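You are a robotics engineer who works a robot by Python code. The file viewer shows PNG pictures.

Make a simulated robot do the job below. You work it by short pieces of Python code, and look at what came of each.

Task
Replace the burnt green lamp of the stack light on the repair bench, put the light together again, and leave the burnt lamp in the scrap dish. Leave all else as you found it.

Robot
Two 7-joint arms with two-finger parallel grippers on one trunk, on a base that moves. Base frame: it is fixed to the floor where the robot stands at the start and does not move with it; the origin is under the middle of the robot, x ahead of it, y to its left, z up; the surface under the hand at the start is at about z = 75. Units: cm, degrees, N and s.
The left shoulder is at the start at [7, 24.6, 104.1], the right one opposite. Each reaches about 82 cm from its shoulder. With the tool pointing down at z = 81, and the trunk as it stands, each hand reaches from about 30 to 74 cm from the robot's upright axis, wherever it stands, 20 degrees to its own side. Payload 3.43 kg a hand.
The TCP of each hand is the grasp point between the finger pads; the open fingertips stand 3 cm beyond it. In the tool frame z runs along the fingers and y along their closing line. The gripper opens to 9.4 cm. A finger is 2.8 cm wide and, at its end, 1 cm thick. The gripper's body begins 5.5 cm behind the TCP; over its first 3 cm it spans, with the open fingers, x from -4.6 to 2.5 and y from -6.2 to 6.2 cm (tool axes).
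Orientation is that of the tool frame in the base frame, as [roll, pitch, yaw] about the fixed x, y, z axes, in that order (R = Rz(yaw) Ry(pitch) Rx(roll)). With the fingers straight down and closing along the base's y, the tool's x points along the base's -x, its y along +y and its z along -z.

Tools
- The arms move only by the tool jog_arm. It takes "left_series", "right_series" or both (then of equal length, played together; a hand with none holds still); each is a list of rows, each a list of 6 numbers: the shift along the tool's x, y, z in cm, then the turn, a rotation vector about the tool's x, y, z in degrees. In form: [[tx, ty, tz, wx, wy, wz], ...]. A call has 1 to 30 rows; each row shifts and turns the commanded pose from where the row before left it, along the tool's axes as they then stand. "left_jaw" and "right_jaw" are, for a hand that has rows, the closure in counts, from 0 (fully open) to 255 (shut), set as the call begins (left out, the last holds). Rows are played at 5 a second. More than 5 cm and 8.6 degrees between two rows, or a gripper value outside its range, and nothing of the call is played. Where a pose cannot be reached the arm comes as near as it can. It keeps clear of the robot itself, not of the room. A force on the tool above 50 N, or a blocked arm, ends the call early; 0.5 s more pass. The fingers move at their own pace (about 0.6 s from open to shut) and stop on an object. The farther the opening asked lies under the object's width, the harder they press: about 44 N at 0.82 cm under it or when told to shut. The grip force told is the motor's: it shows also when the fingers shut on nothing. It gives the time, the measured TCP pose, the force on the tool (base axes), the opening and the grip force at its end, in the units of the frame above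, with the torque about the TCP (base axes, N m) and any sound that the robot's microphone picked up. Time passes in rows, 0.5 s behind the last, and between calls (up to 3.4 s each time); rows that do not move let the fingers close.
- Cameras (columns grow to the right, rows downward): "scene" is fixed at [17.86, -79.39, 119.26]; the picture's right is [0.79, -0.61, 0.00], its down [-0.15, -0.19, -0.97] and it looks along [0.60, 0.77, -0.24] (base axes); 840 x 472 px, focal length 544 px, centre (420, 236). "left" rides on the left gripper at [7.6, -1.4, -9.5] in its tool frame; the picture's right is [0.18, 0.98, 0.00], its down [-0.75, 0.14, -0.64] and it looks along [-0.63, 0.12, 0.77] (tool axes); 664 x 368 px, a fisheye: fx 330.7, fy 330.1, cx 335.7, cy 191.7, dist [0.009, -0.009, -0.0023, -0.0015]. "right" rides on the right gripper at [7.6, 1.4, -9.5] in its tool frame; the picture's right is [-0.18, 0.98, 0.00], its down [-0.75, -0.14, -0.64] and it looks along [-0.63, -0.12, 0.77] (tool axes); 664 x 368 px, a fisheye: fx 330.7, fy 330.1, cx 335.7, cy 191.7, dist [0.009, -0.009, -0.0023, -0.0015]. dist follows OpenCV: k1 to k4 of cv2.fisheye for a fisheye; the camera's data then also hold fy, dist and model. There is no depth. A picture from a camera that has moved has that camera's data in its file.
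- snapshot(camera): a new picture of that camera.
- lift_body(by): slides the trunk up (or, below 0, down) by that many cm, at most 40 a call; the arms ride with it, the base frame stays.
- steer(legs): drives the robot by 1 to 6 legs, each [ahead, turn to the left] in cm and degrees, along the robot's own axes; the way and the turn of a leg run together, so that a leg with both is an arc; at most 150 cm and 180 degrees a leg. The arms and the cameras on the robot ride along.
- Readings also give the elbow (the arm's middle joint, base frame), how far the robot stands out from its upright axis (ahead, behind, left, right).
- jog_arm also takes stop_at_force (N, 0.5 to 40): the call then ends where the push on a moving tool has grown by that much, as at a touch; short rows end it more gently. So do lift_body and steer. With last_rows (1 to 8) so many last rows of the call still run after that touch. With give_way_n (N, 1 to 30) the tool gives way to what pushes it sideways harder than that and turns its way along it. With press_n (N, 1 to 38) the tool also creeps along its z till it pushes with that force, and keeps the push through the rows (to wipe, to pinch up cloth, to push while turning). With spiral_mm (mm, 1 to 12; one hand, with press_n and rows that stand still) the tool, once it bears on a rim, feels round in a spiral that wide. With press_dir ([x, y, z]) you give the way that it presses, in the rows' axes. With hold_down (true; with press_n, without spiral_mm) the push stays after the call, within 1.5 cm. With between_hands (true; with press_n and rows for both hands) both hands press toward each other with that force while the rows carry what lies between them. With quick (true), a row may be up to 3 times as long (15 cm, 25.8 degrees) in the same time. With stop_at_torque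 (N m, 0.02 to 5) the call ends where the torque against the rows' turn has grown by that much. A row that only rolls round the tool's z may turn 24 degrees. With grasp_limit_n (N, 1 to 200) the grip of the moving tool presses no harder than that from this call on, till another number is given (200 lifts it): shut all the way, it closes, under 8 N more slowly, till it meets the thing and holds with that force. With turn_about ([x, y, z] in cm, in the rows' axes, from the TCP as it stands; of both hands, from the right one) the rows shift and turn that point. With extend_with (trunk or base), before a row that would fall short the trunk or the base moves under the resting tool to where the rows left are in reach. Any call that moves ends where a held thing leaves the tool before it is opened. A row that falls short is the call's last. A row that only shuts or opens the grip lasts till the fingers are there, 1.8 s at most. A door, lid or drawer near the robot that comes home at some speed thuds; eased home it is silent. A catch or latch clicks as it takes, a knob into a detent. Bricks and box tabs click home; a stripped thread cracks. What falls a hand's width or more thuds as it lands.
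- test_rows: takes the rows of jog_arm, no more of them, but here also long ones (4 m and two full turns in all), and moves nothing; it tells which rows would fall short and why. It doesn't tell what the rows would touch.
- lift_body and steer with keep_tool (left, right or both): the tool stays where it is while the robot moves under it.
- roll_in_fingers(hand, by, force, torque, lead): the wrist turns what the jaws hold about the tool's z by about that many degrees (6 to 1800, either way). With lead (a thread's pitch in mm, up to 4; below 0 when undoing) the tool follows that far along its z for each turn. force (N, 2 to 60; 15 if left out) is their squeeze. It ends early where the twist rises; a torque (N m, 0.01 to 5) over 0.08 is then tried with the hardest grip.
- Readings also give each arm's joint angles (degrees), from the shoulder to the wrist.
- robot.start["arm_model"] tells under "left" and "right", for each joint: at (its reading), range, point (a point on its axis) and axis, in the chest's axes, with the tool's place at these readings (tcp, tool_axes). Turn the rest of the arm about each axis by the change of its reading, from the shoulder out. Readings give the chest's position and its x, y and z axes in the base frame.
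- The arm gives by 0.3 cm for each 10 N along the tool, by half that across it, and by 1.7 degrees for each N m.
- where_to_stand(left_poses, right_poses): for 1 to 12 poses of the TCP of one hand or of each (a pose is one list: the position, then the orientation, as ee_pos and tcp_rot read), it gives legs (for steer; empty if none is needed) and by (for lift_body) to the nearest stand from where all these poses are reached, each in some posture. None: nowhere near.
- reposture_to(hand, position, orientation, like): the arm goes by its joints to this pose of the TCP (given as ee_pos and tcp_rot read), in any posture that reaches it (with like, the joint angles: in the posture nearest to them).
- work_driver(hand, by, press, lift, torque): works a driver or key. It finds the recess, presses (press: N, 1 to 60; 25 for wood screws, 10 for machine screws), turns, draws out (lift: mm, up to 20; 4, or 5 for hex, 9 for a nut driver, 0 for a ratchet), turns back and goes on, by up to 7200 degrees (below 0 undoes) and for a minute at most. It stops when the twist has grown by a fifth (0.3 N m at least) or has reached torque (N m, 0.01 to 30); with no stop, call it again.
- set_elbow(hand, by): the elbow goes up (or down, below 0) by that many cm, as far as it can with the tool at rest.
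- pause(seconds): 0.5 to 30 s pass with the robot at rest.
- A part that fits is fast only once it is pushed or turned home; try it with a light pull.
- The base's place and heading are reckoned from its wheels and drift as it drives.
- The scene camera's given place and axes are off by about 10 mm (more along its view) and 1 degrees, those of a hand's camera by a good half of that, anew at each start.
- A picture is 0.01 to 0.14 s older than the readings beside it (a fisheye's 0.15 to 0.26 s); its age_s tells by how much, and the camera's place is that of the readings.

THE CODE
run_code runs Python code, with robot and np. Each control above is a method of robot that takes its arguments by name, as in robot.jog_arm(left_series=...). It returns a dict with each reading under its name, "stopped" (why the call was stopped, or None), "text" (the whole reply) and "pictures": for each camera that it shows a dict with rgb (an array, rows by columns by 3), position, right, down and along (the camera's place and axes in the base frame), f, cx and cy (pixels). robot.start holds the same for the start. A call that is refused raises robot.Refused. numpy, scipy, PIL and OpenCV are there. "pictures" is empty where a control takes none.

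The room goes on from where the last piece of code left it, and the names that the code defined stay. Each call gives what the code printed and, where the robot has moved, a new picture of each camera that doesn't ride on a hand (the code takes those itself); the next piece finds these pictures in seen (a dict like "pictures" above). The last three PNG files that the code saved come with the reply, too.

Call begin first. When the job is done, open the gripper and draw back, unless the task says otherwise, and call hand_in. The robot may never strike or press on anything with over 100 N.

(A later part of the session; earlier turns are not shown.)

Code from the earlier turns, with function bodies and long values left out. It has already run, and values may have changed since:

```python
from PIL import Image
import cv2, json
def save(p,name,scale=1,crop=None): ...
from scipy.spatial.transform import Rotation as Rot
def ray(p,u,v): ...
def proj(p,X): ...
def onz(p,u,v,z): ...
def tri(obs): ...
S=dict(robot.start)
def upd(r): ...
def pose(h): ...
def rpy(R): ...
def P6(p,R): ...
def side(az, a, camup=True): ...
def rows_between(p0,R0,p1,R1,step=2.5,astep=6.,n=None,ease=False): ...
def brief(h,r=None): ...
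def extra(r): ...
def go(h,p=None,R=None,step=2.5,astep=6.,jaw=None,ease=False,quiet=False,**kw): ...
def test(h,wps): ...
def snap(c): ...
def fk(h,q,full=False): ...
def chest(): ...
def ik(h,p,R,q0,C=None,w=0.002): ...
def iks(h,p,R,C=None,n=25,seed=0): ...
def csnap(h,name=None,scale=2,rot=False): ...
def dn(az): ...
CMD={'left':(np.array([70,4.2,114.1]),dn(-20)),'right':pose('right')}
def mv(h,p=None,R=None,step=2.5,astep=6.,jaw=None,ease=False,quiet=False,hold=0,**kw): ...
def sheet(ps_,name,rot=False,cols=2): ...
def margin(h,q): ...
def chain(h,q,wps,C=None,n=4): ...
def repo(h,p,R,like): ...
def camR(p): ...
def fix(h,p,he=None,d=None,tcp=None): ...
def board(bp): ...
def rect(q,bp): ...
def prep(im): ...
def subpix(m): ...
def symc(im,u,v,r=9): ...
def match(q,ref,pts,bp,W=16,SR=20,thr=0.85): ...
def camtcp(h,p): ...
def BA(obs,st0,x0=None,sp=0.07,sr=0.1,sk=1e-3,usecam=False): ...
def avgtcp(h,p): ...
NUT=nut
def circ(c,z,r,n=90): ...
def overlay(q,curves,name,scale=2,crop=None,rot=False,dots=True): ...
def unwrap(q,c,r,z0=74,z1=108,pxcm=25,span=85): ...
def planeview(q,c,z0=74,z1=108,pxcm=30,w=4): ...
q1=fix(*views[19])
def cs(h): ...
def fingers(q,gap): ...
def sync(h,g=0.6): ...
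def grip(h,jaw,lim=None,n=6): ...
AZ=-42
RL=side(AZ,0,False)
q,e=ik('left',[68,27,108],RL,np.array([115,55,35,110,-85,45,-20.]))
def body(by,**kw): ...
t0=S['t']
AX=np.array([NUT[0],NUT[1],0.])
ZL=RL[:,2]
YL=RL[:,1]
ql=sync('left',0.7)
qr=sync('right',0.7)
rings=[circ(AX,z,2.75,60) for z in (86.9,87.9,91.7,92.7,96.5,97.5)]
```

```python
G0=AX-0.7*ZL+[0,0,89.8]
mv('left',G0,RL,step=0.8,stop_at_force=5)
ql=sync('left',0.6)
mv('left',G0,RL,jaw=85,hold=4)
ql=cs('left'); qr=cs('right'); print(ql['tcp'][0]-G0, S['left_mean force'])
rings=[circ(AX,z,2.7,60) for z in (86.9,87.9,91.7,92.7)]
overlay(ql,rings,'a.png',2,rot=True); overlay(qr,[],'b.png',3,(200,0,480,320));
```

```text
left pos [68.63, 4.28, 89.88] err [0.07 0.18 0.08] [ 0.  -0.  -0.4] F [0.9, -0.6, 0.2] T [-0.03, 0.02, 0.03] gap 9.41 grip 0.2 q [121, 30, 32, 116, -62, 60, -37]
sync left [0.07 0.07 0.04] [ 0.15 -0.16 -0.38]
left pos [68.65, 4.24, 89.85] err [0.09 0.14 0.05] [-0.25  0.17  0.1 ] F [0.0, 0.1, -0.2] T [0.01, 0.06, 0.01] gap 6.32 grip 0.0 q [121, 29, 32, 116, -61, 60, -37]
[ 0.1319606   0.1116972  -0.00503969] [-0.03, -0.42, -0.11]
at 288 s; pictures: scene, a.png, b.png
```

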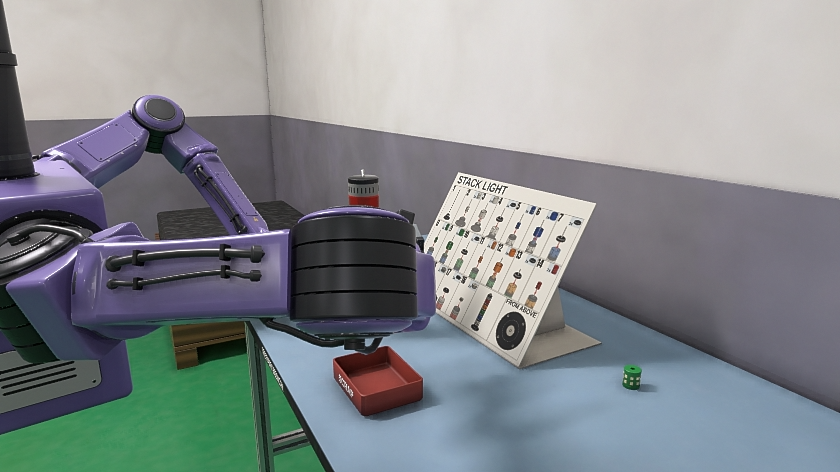

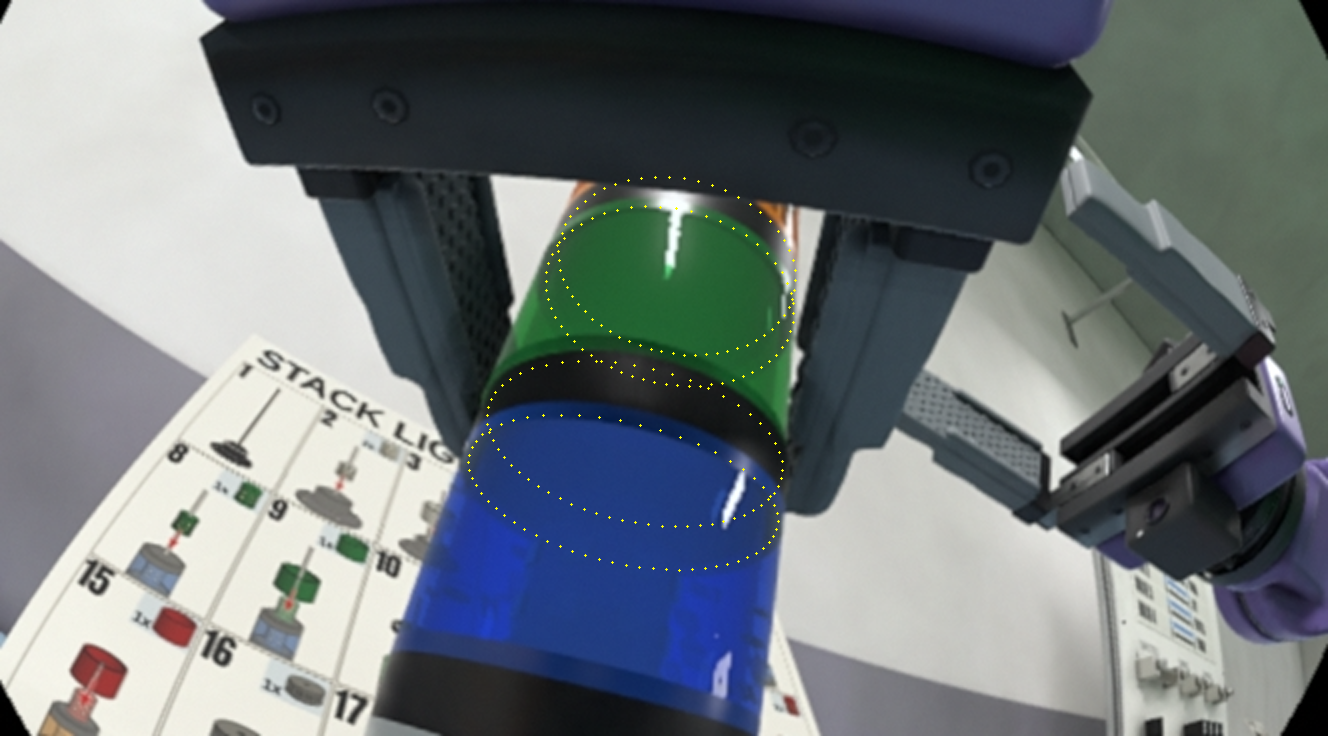

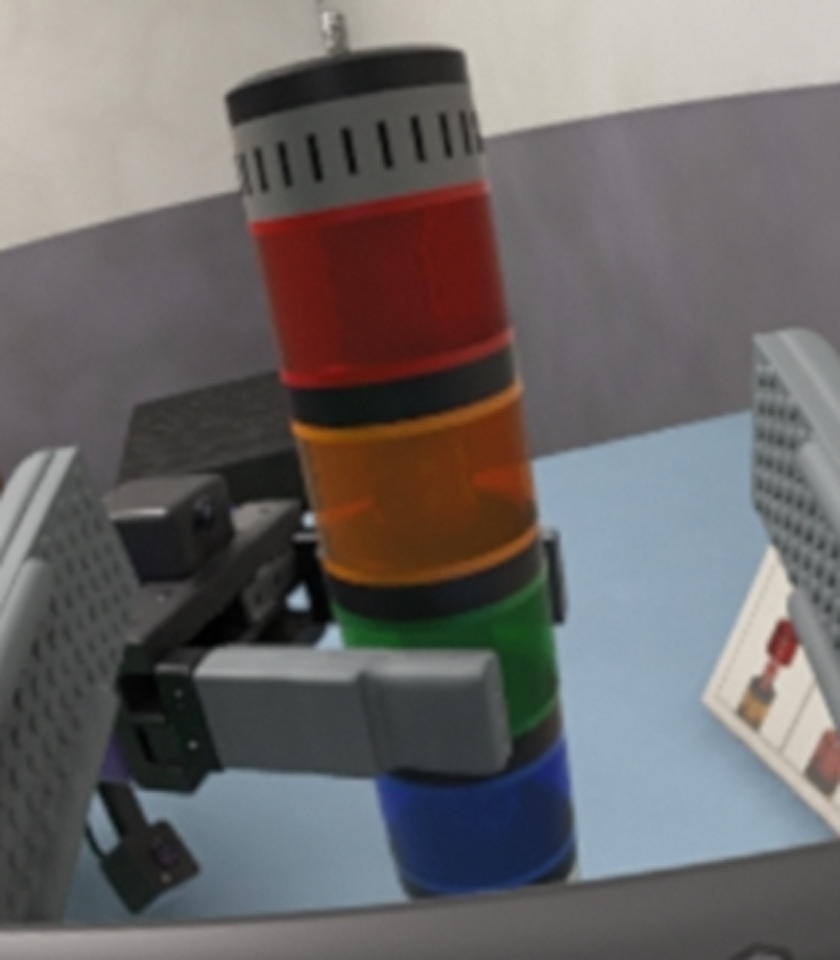

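```python
def edges(q,c,z0,z1,r=2.7,w=0.6):
    dv=np.array(c[:2])-q['position'][:2]; D=np.linalg.norm(dv); dv/=D; e=np.array([dv[1],-dv[0]])
    im=planeview(q,c,z0,z1,pxcm=50,w=4).astype(float); pr=im.mean(0); g=np.linalg.norm(np.gradient(pr,axis=0),axis=1); xs=np.arange(-4,4,1/50)
    o=[]
    for s_ in (-1,1):
        m=np.abs(xs-s_*r)<w; i=np.argmax(g*m); ww=g[i-4:i+5]; o.append((xs[i-4:i+5]*ww).sum()/ww.sum())
    half=(o[1]-o[0])/2
    return (o[0]+o[1])/2,D*np.sin(np.arctan(half/D)),e
print(edges(ql,AX,84,86)); print(edges(ql,AX,90.2,91.3)); print(edges(qr,AX,98,101)); print(edges(qr,AX,84,86))
print((ql['tcp'][0]-AX)@YL)
mv('left',G0-0.15*YL,RL,hold=3)
ql=cs('left'); print((ql['tcp'][0]-AX)@YL,edges(ql,AX,84,86))
Image.fromarray(planeview(ql,AX,80,96,50)).save('a.png')
```

```text
(np.float64(-0.004240519654461261), np.float64(2.7802451183714014), array([-0.55779191, -0.82998083]))
(np.float64(-0.003347054280645967), np.float64(2.8384780262620524), array([-0.55779191, -0.82998083]))
(np.float64(0.03926154767387802), np.float64(2.6838653204242426), array([ 0.9388096 , -0.34443656]))
(np.float64(-0.0010891908922971982), np.float64(2.7409695116248027), array([ 0.9388096 , -0.34443656]))
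0.17130607708756485
left pos [68.66, 4.06, 89.81] err [0.2  0.07 0.01] [-0.25  0.16  0.  ] F [-0.1, 1.0, -0.5] T [0.02, -0.02, 0.0] gap 6.32 grip 0.0 q [121, 29, 33, 116, -61, 60, -38]
-0.0390802748430103 (np.float64(0.01718385580927695), np.float64(2.774024652160406), array([-0.54112704, -0.84094086]))
at 289 s; pictures: scene, a.png
```

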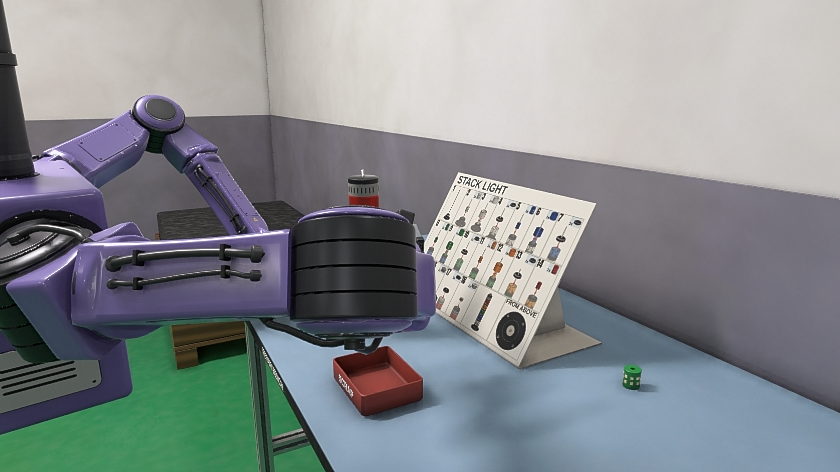

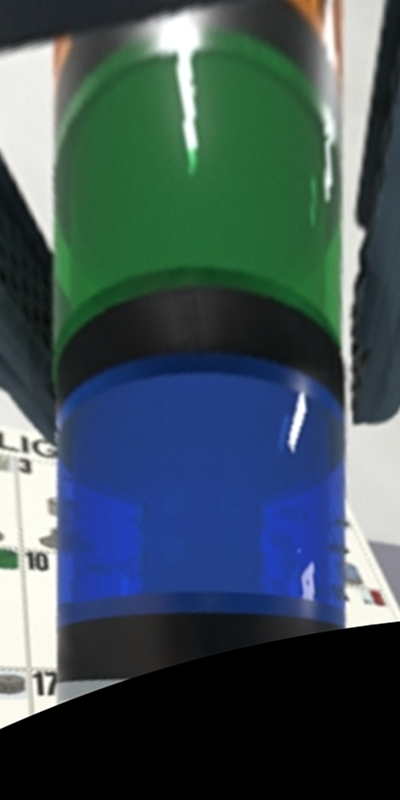

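```python
def F(h,s=1.5):
    r=upd(robot.pause(seconds=s)); return np.array(r[h+'_mean force'])
F0=F('left',2); print('bias',F0)
grip('left',255,7,14); f=F('left',2); print(f,f@YL,f@ZL)
grip('left',255,22,8); f=F('left',2); print(f,f@YL,f@ZL)
ql=cs('left'); qr=cs('right'); print(ql['tcp'][0]-G0,np.degrees(Rot.from_matrix(ql['tcp'][1]@RL.T).as_rotvec()))
REFL,REFR=ql,qr
overlay(ql,[],'a.png',2,rot=True); overlay(qr,[],'b.png',3,(200,0,480,320));
```

```text
bias [ 0.03  0.13 -0.21]
   > left joints allow a turn about the tool's z of: [160.0, -350.0]
left pos [68.64, 4.07, 89.84] rot [-75.4, 89.7, -117.4] F [-0.4, 0.5, 0.2] T [0.02, -0.01, 0.02] gap 6.01 grip 8.9 | stopped: None
[0.05 0.01 0.46] 0.04088797857271686 0.03046593521028113
   > left joints allow a turn about the tool's z of: [160.0, -350.0]
left pos [68.64, 4.07, 89.84] rot [-76.1, 89.6, -118.1] F [-0.6, 0.2, 0.7] T [0.01, -0.01, 0.01] gap 5.97 grip 20.7 | stopped: None
[-0.29 -0.07  0.53] -0.24606801362748648 -0.16867285694332423
[ 0.02889036 -0.06833132  0.02010085] [-0.29352279  0.10360191  0.04688639]
at 301 s; pictures: scene, a.png, b.png
```

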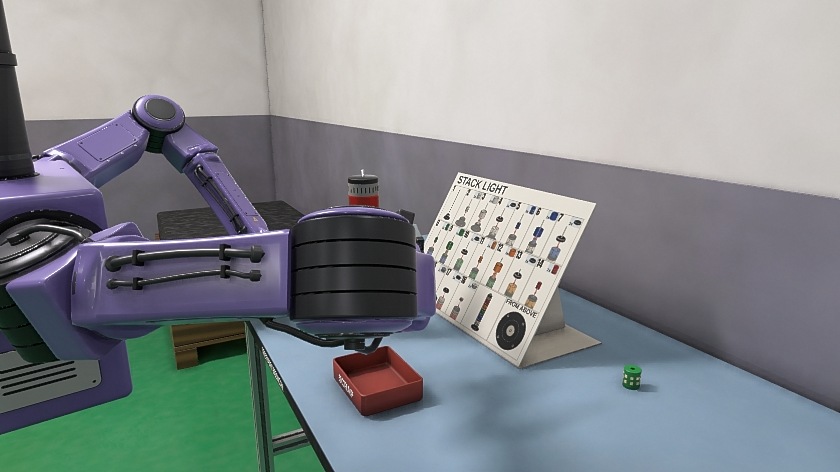

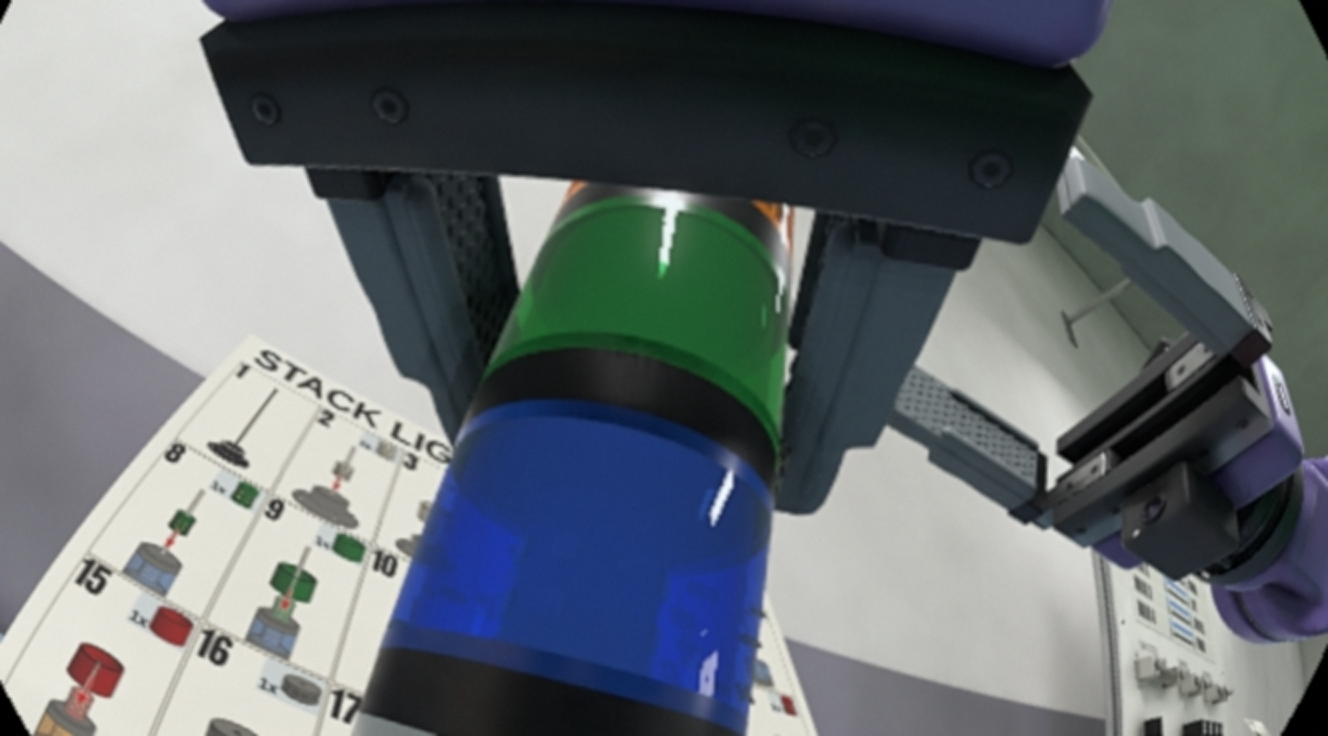

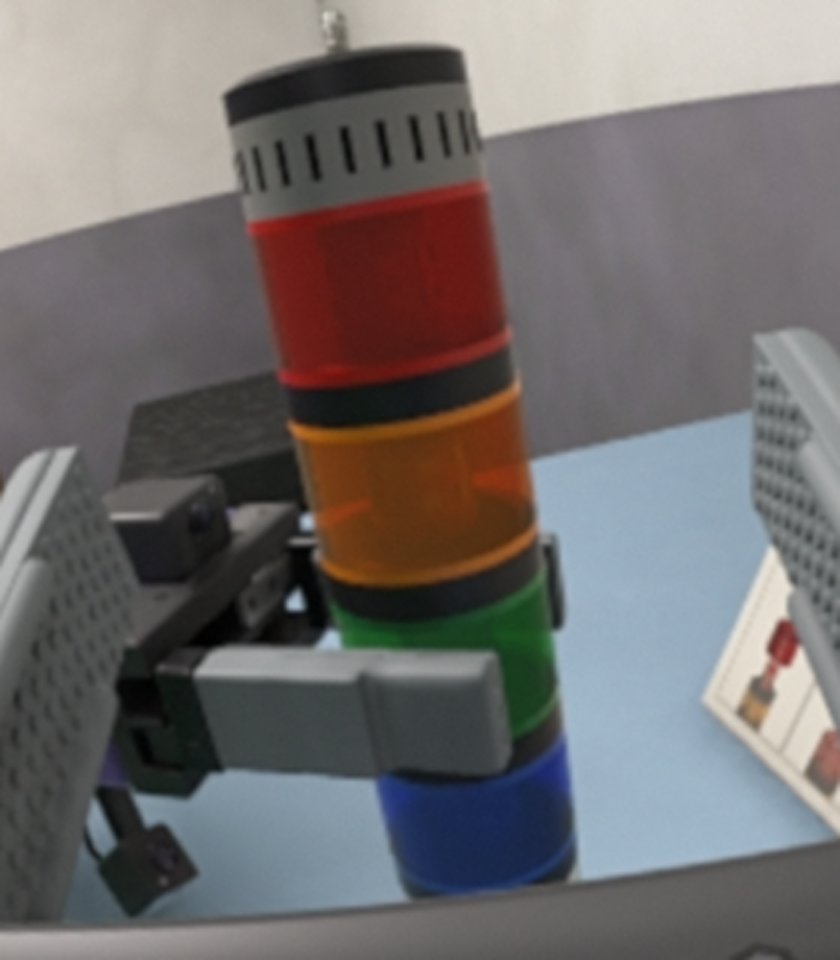

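```python
def toolview(q,x,ylim=(-5.5,5.5),zlim=(-4,5),pxcm=70):
    t,R=q['tcp']; y,z=np.meshgrid(np.arange(*ylim,1/pxcm),np.arange(zlim[1],zlim[0],-1/pxcm))
    uv=proj(q,t+x*R[:,0]+y.reshape(-1,1)*R[:,1]+z.reshape(-1,1)*R[:,2]).astype(np.float32)
    im=cv2.remap(q['rgb'],uv[:,0].reshape(y.shape),uv[:,1].reshape(y.shape),cv2.INTER_CUBIC)
    im=(255*(im/255.)**0.6).astype(np.uint8)
    for k in range(int(zlim[0])+1,int(zlim[1])+1):
        v=int((zlim[1]-k)*pxcm); im[v,::6]=(255,255,0); cv2.putText(im,str(k),(0,v+12),0,0.5,(255,0,0))
    for k in range(int(ylim[0]),int(ylim[1])+1):
        u=min(int((k-ylim[0])*pxcm),im.shape[1]-1); im[::6,u]=(255,255,0); cv2.putText(im,str(k),(u,12),0,0.5,(255,0,0))
    return im
Image.fromarray(np.hstack([toolview(REFL,1.4),toolview(REFL,-1.4)])).save('a.png')
Image.fromarray(np.hstack([toolview(q1,1.4),toolview(q1,-1.4)])).save('b.png')
print(REFL['tcp'][1].T@(AX+[0,0,89.8]-REFL['tcp'][0]))
```

```text
[0.02126297 0.03103457 0.63279016]
at 301 s; pictures: a.png, b.png
```

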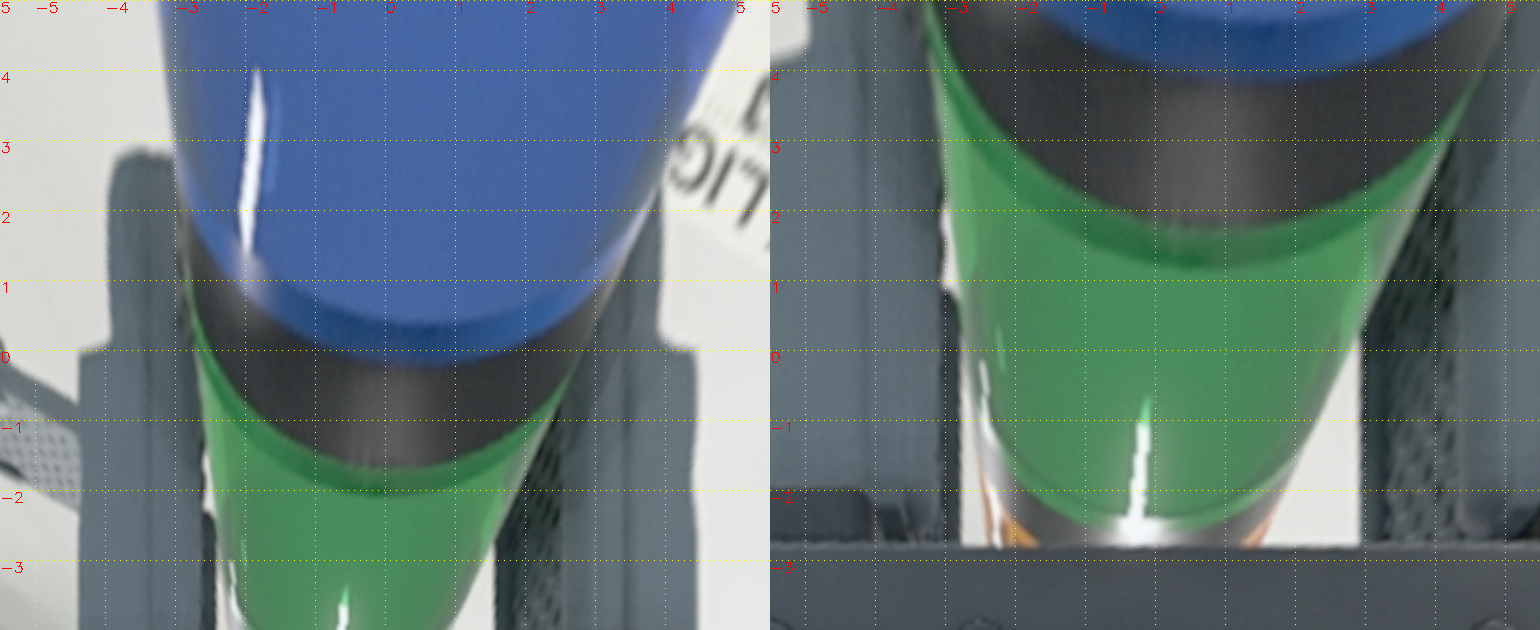

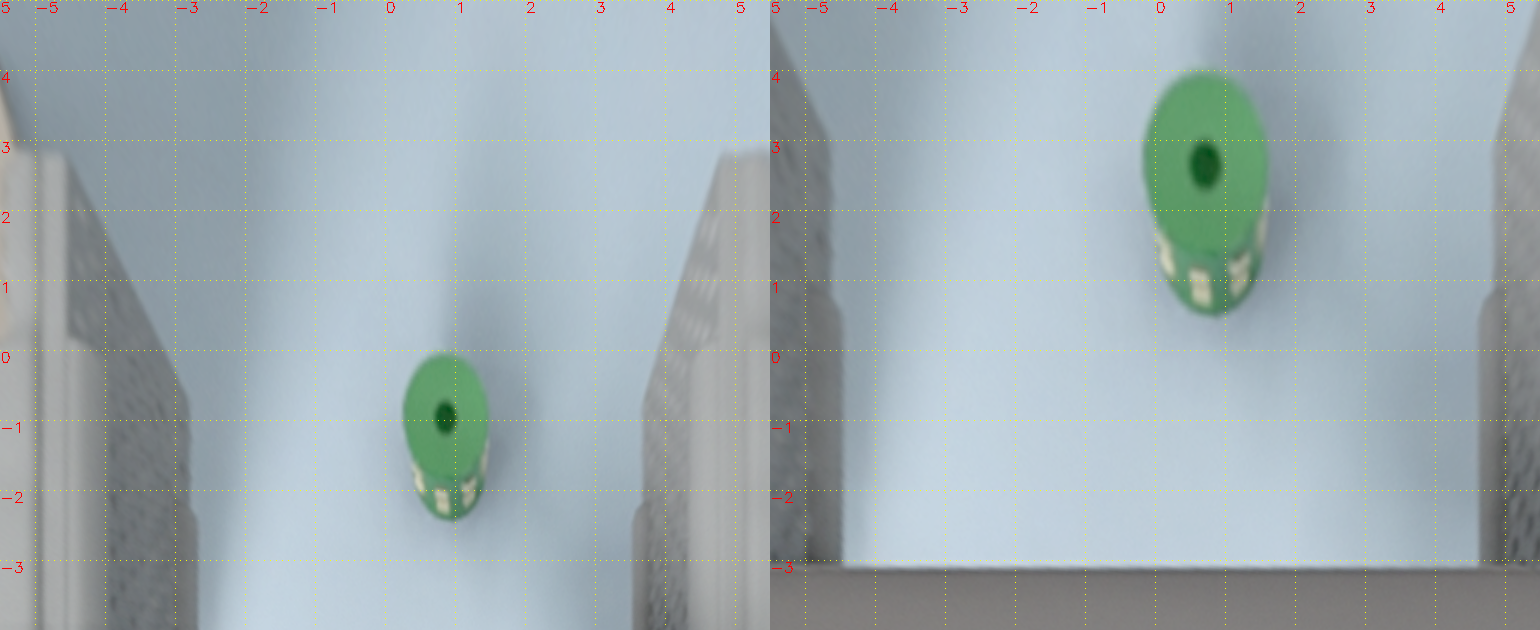

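```python
grip('left',60,None,5)
G1=CMD['left'][0]+1.7*ZL
mv('left',G1,RL,step=0.3,stop_at_force=4,hold=2)
ql=cs('left'); loc=ql['tcp'][1].T@(AX+[0,0,89.8]-ql['tcp'][0]); print(loc,edges(ql,AX,84,86))
overlay(ql,[],'a.png',2,rot=True);
```

```text
> left joints allow a turn about the tool's z of: [160.0, -350.0]
left pos [68.65, 4.06, 89.82] rot [-77.4, 89.8, -119.4] F [0.8, 0.6, 0.5] T [0.03, 0.04, 0.0] gap 7.17 grip 0.1 | stopped: None
left pos [69.63, 2.79, 89.84] err [-0.09 -0.06  0.04] [-0.09  0.05 -0.  ] F [-0.4, -0.2, 0.1] T [0.0, -0.02, 0.0] gap 7.17 grip 0.1 q [120, 26, 34, 113, -59, 59, -37]
[ 0.06946057  0.18673997 -1.03985204] (np.float64(0.0671445577743699), np.float64(2.773362747882253), array([-0.50173692, -0.86502027]))
at 305 s; pictures: scene, a.png
```

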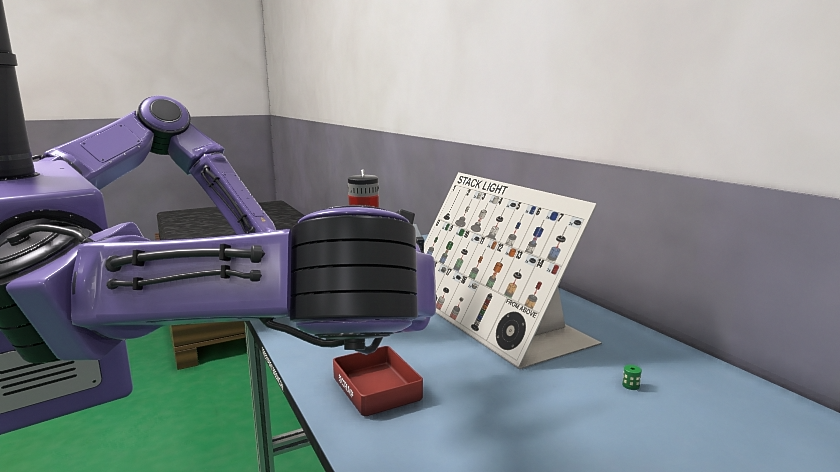

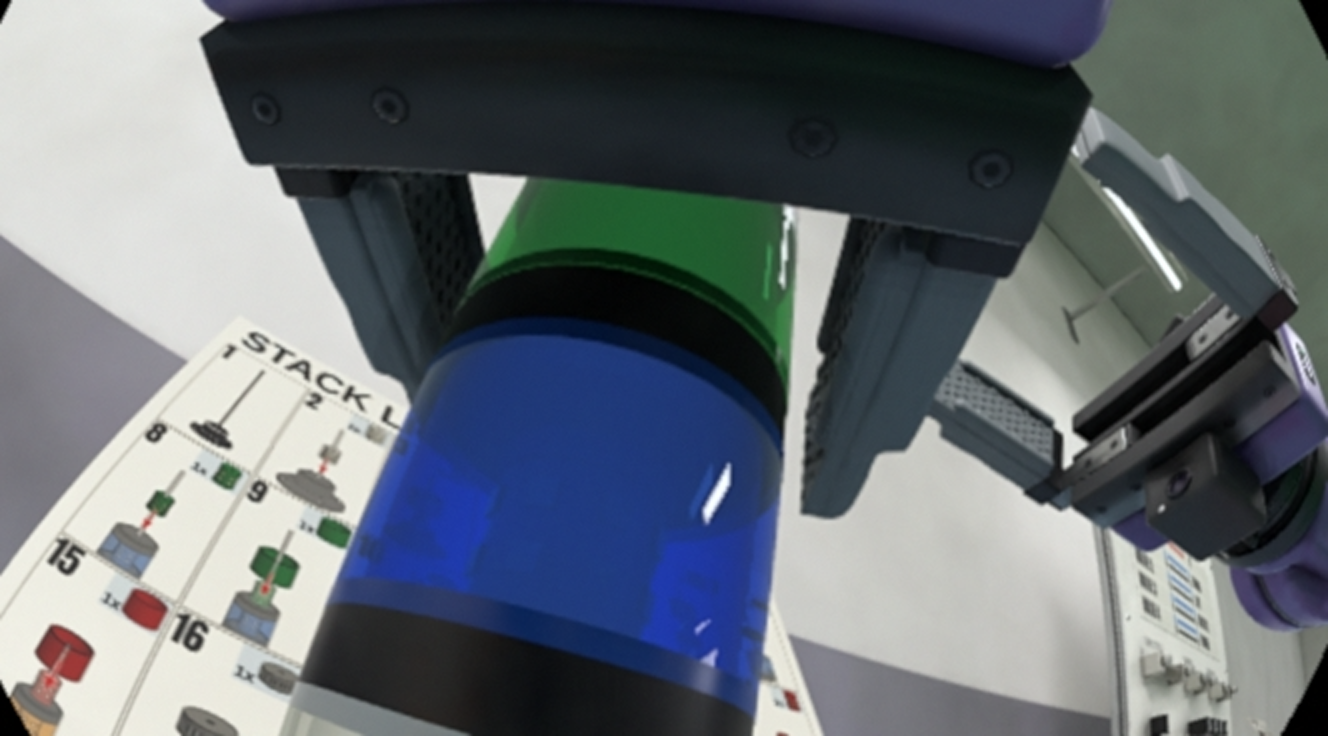

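```python
def visaxis(q,z0,z1):
    o,r_,e=edges(q,AX,z0,z1); return AX+np.r_[e*o,0]
for it in range(3):
    loc=ql['tcp'][1].T@(visaxis(ql,84,86)+[0,0,89.8]-ql['tcp'][0]); print('loc',loc)
    if abs(loc[1])<0.04: break
    mv('left',CMD['left'][0]+0.85*loc[1]*YL,RL,hold=2); ql=cs('left')
if abs(loc[1])<0.06:
    grip('left',255,7,16); f=F('left',2); print(f,f@YL,f@ZL)
    grip('left',255,25,8); f=F('left',2); print(f,f@YL,f@ZL)
ql=cs('left'); qr=cs('right'); print(ql['tcp'][0],np.degrees(Rot.from_matrix(ql['tcp'][1]@RL.T).as_rotvec()))
REFL,REFR=ql,qr
overlay(ql,[],'a.png',2,rot=True); overlay(qr,[],'b.png',3,(200,0,480,320));
```

```text
loc [ 0.06978323  0.12105036 -1.02595372]
left pos [69.82, 2.87, 89.87] err [ 0.03 -0.06  0.07] [-0.35  0.19 -0.  ] F [-0.5, 0.5, -0.5] T [0.05, -0.02, 0.0] gap 7.17 grip 0.1 q [120, 27, 34, 112, -59, 59, -37]
loc [ 0.02576566  0.00624909 -1.04476419]
   > left joints allow a turn about the tool's z of: [160.0, -350.0]
left pos [69.8, 2.89, 89.85] rot [-83.1, 89.7, -125.2] F [-0.1, -0.4, 1.2] T [0.01, 0.03, -0.01] gap 6.05 grip 7.6 | stopped: None
[-0.08  0.29  1.87] 0.16198155087973565 -0.2534994618822604
   > left joints allow a turn about the tool's z of: [160.0, -350.0]
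left pos [69.8, 2.89, 89.85] rot [-84.0, 89.7, -126.0] F [0.0, 0.3, 1.2] T [0.02, 0.0, -0.01] gap 5.96 grip 24.6 | stopped: None
[-0.01  0.22  0.75] 0.15680055554143815 -0.15464018165372276
[69.80225113  2.90203178 89.81440318] [-0.26487383  0.18701104  0.00847725]
at 317 s; pictures: scene, a.png, b.png
```

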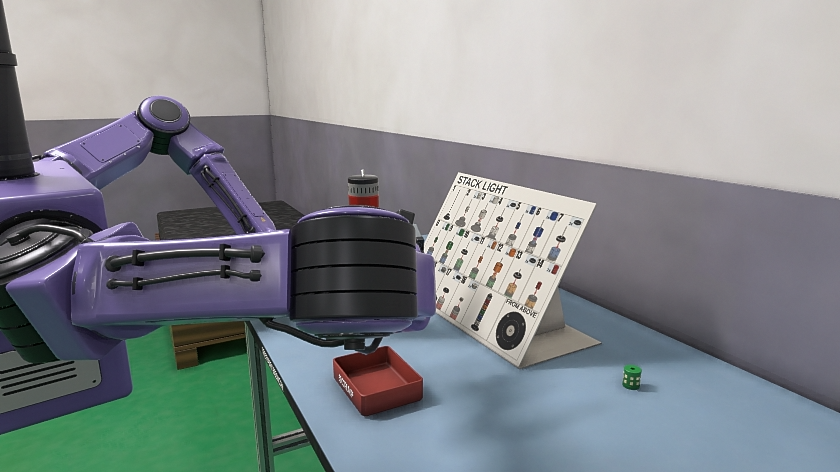

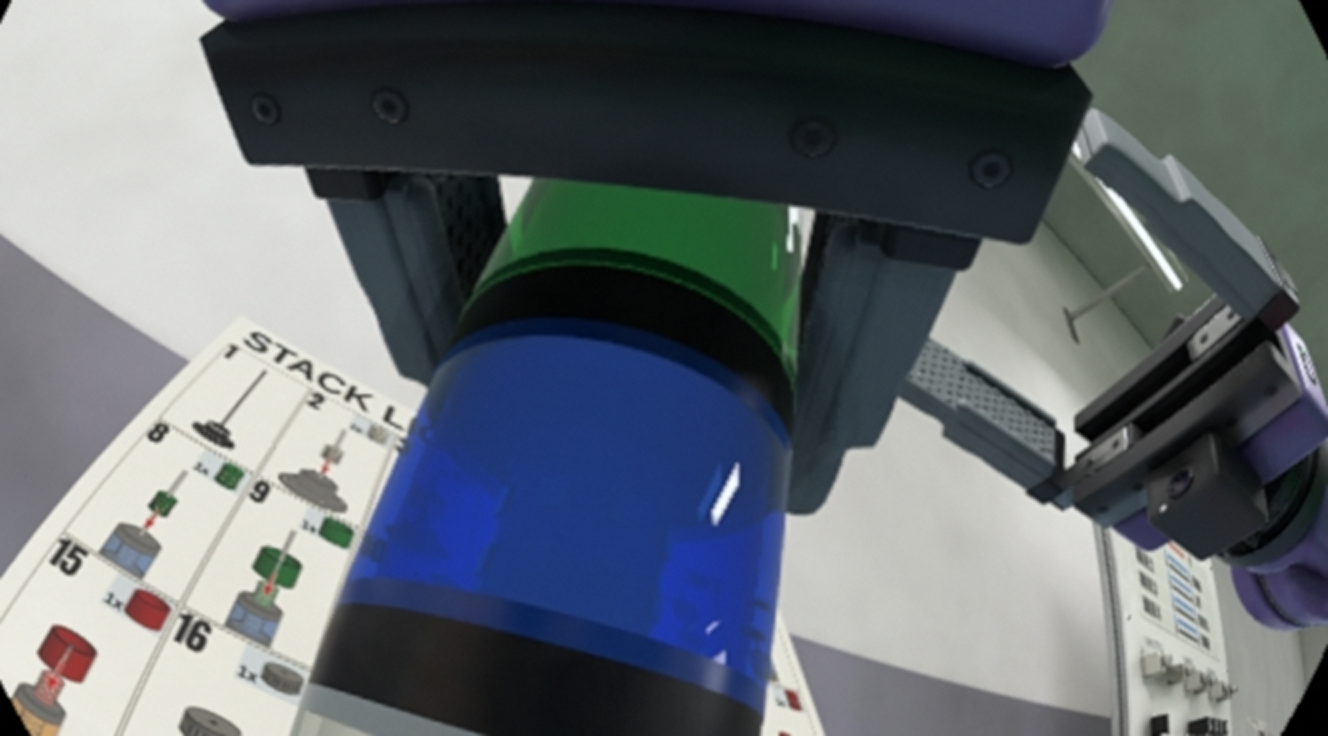

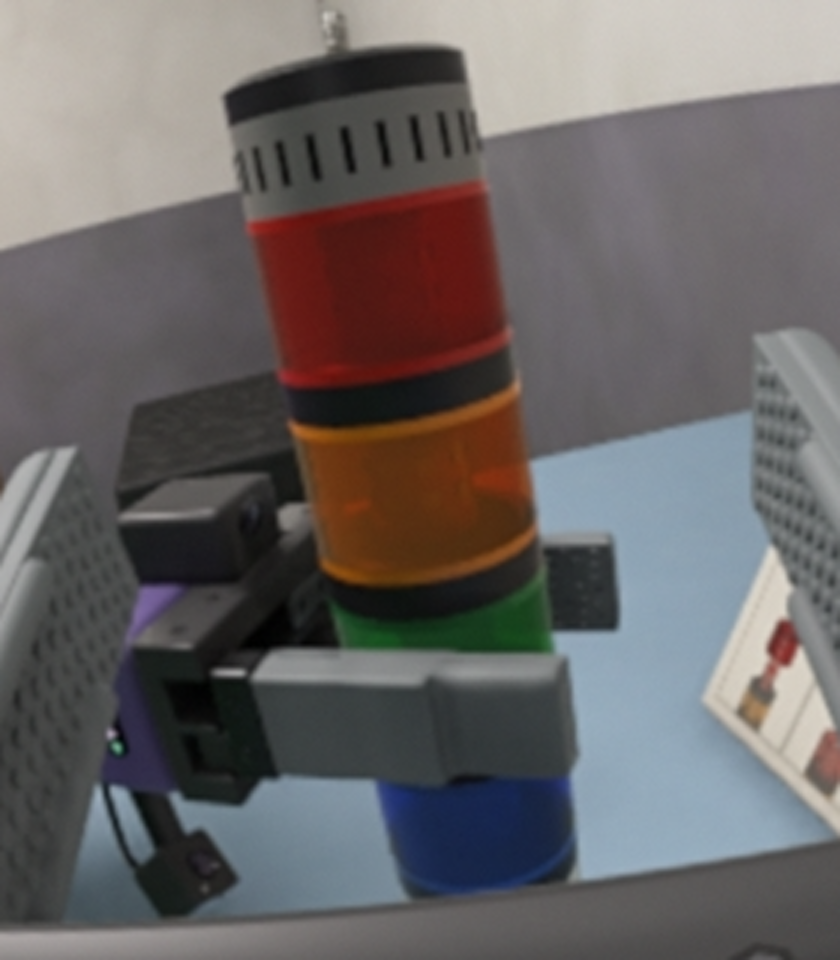

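```python
UP=[]
def look(tag=None,save_=True):
    f=F('left',1.5); ql=cs('left'); qr=cs('right')
    print(tag,'F',f,'tcp',ql['tcp'][0].round(2),'rot',np.degrees(Rot.from_matrix(ql['tcp'][1]@RL.T).as_rotvec()).round(2),'chest',S['chest position'],'gap',S['left_finger_gap'])
    if save_: overlay(ql,[],'a.png',2,rot=True); overlay(qr,[],'b.png',3,(200,0,480,320))
    return ql,qr
t0=S['t']; body(1.5,stop_at_force=8); print(S['t']-t0)
UP.append(look())
```

```text
1.7999999999999545
None F [ 0.15  0.12 -2.08] tcp [69.7   2.93 91.28] rot [-0.29  0.15  0.09] chest [11.85, 0.08, 103.73] gap 5.96
at 321 s; pictures: scene, a.png, b.png
```

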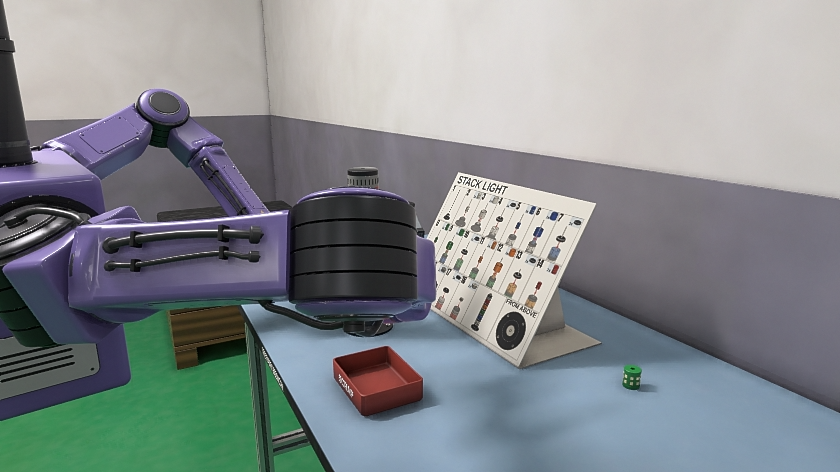

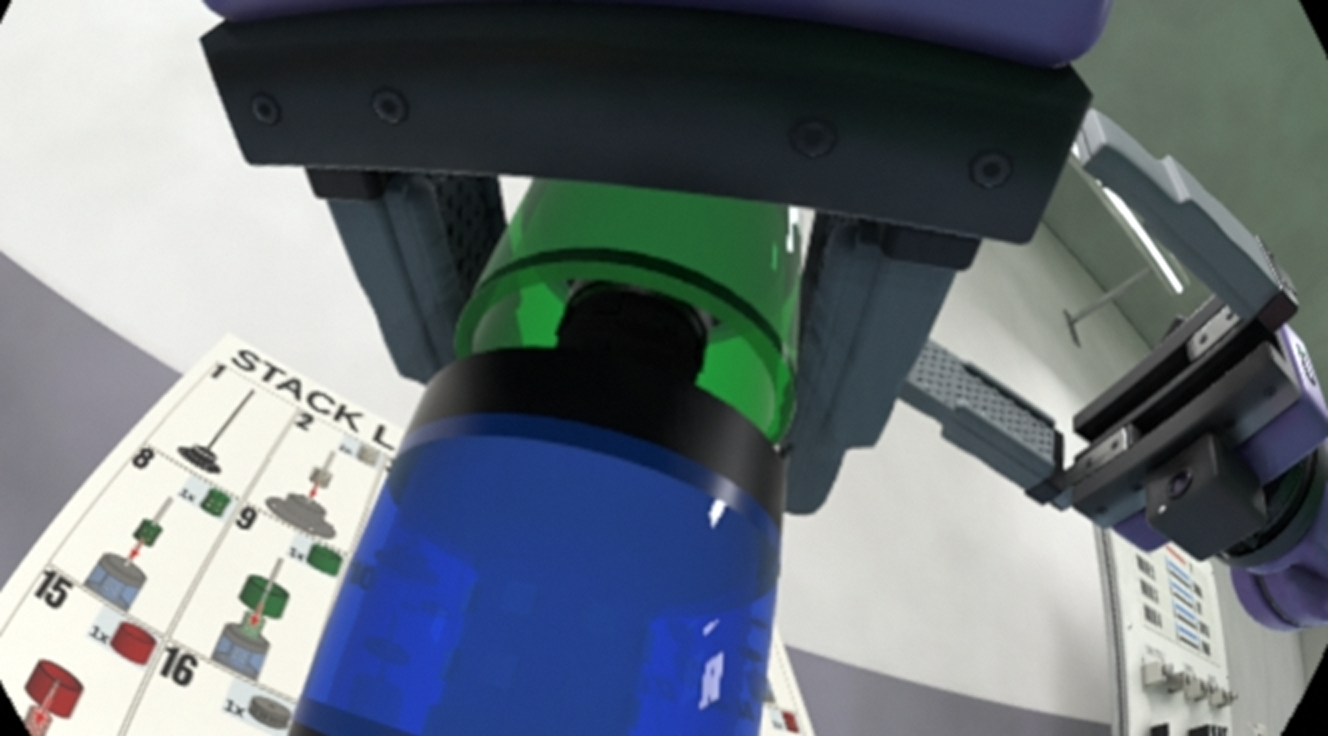

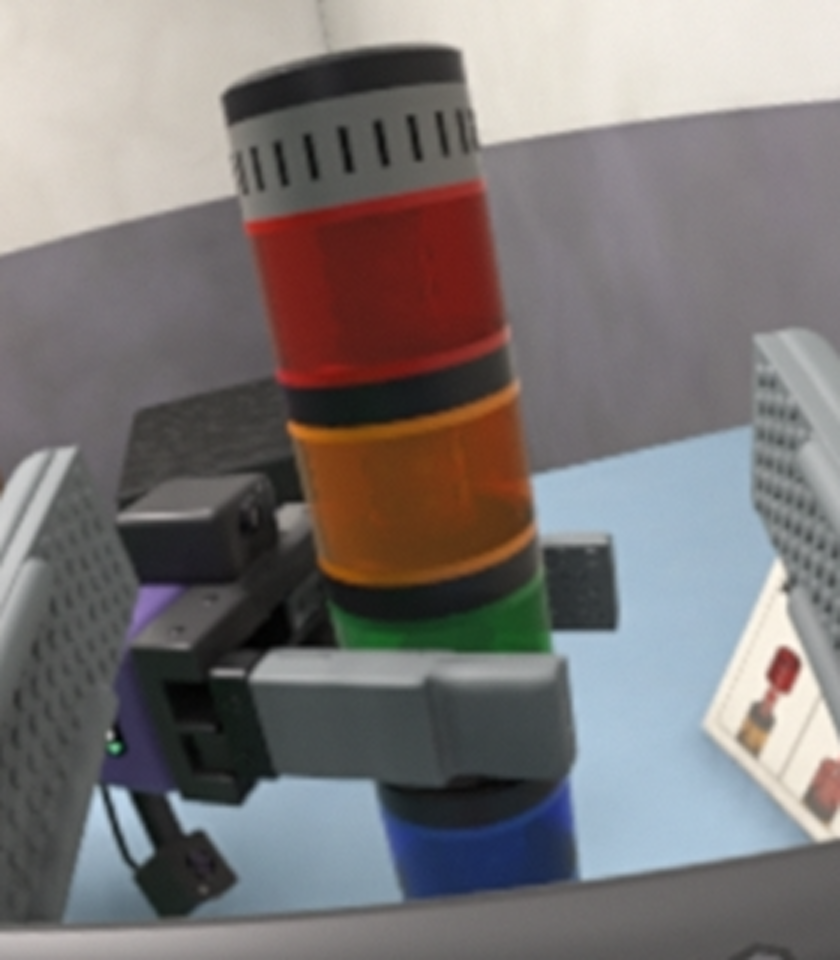

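```python
for k in range(4):
    r=body(3,stop_at_force=6); UP.append(look(k))
    if r['stopped']: break
```

```text
0 F [ 0.05  0.05 -2.3 ] tcp [69.78  2.94 94.3 ] rot [-0.17  0.13  0.07] chest [11.9, -0.0, 106.53] gap 5.96
1 F [ 0.14  0.06 -2.14] tcp [69.83  2.88 97.25] rot [-0.3   0.14  0.02] chest [11.97, -0.12, 109.63] gap 5.96
2 F [-0.17 -0.03 -1.87] tcp [ 69.89   2.87 100.17] rot [-0.24  0.14  0.02] chest [11.88, -0.05, 112.41] gap 5.96
3 F [-0.09  0.   -2.31] tcp [ 69.83   2.8  103.29] rot [-0.24  0.12 -0.  ] chest [11.95, -0.07, 115.66] gap 5.96
at 342 s; pictures: scene, a.png, b.png
```

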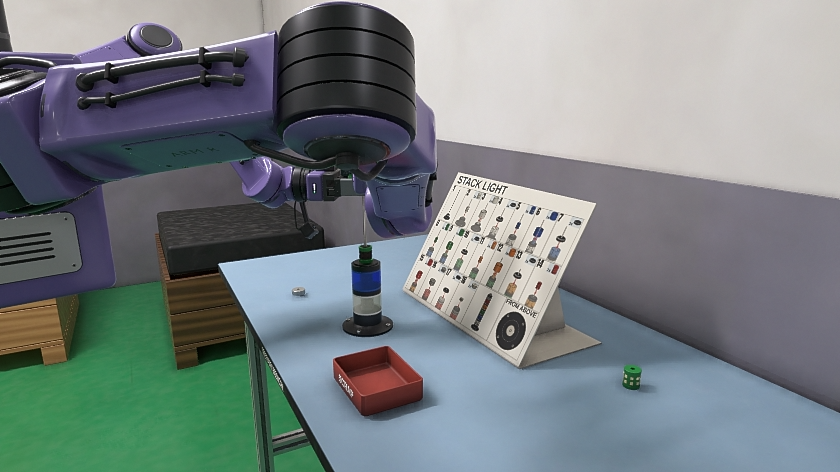

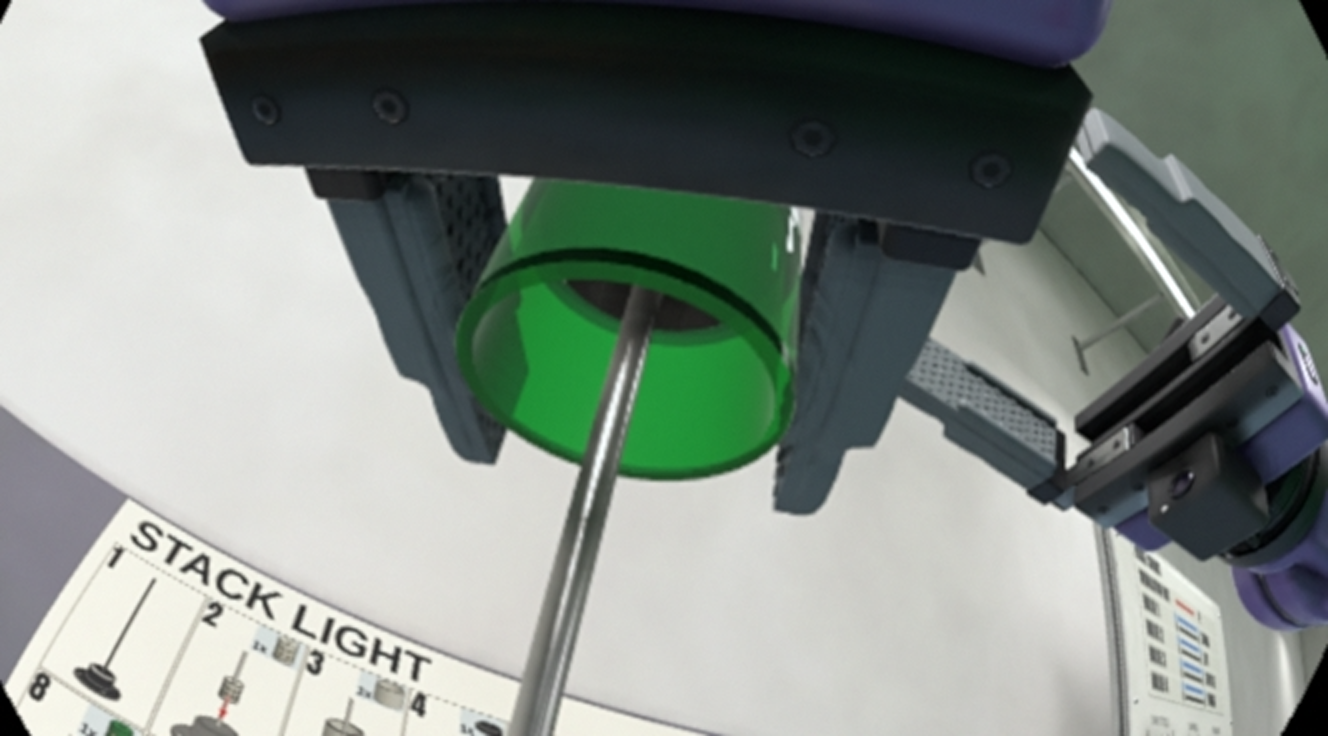

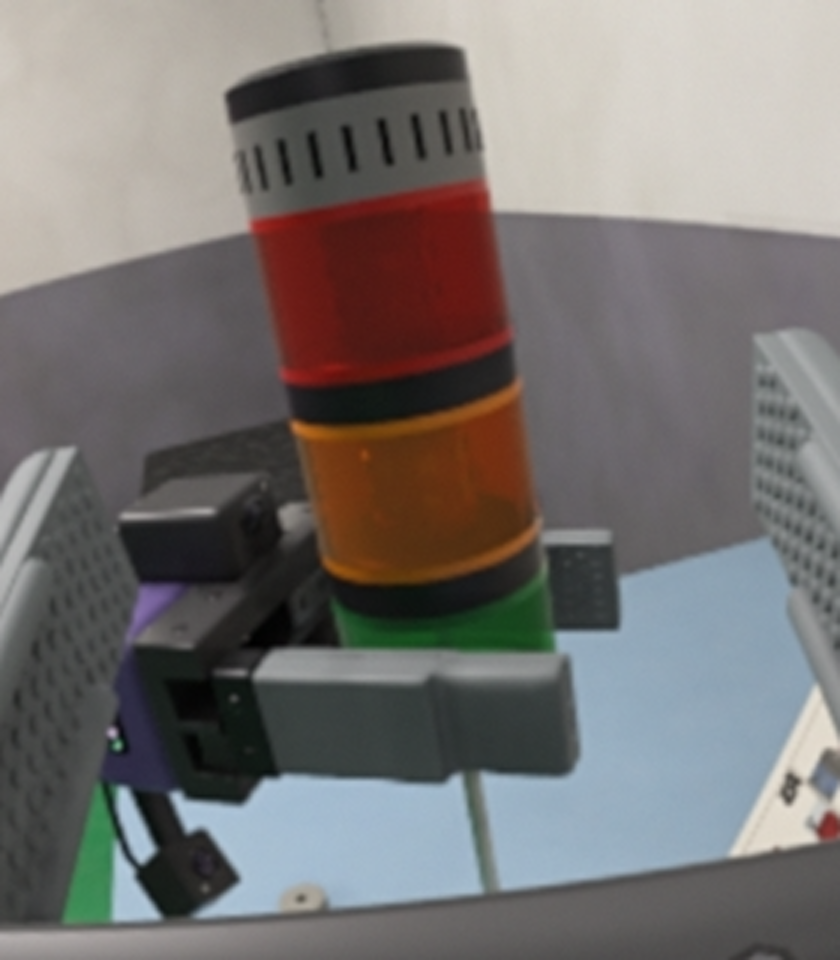

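```python
for k,dz in enumerate((1.2,1.8,1.5,1.5)):
    r=body(dz,stop_at_force=6); UP.append(look(k))
    if r['stopped']: break
Image.fromarray(np.vstack([np.hstack([overlay(UP[i][0],[],None,3,(240,60,460,280),True) for i in ii]) for ii in ((5,6),(7,8))])).save('a.png')
LUP=(CMD['left'][0].copy(),CMD['left'][1].copy()); QUP=list(S['left_joint angles']); print(LUP[0],QUP,S['trunk travel left (down, up)'])
```

```text
0 F [ 0.04 -0.02 -2.12] tcp [ 69.76   2.93 104.44] rot [-0.2   0.17 -0.02] chest [12.06, 0.01, 116.87] gap 5.96
1 F [-0.03  0.13 -1.98] tcp [ 69.71   2.94 106.23] rot [-0.27  0.17  0.03] chest [11.99, 0.03, 118.73] gap 5.96
2 F [-0.25  0.39 -2.04] tcp [ 69.84   2.87 107.71] rot [-0.18  0.17 -0.01] chest [12.06, 0.05, 120.13] gap 5.96
3 F [ 0.05  0.12 -2.25] tcp [ 69.86   2.95 109.23] rot [-0.19  0.15  0.02] chest [12.1, -0.02, 121.63] gap 5.96
[ 69.7900914    2.92553018 109.3       ] [119.9, 26.8, 34.1, 112.5, -59.1, 58.8, -36.7] [-79.8, 4.2]
at 358 s; pictures: scene, b.png, a.png
```

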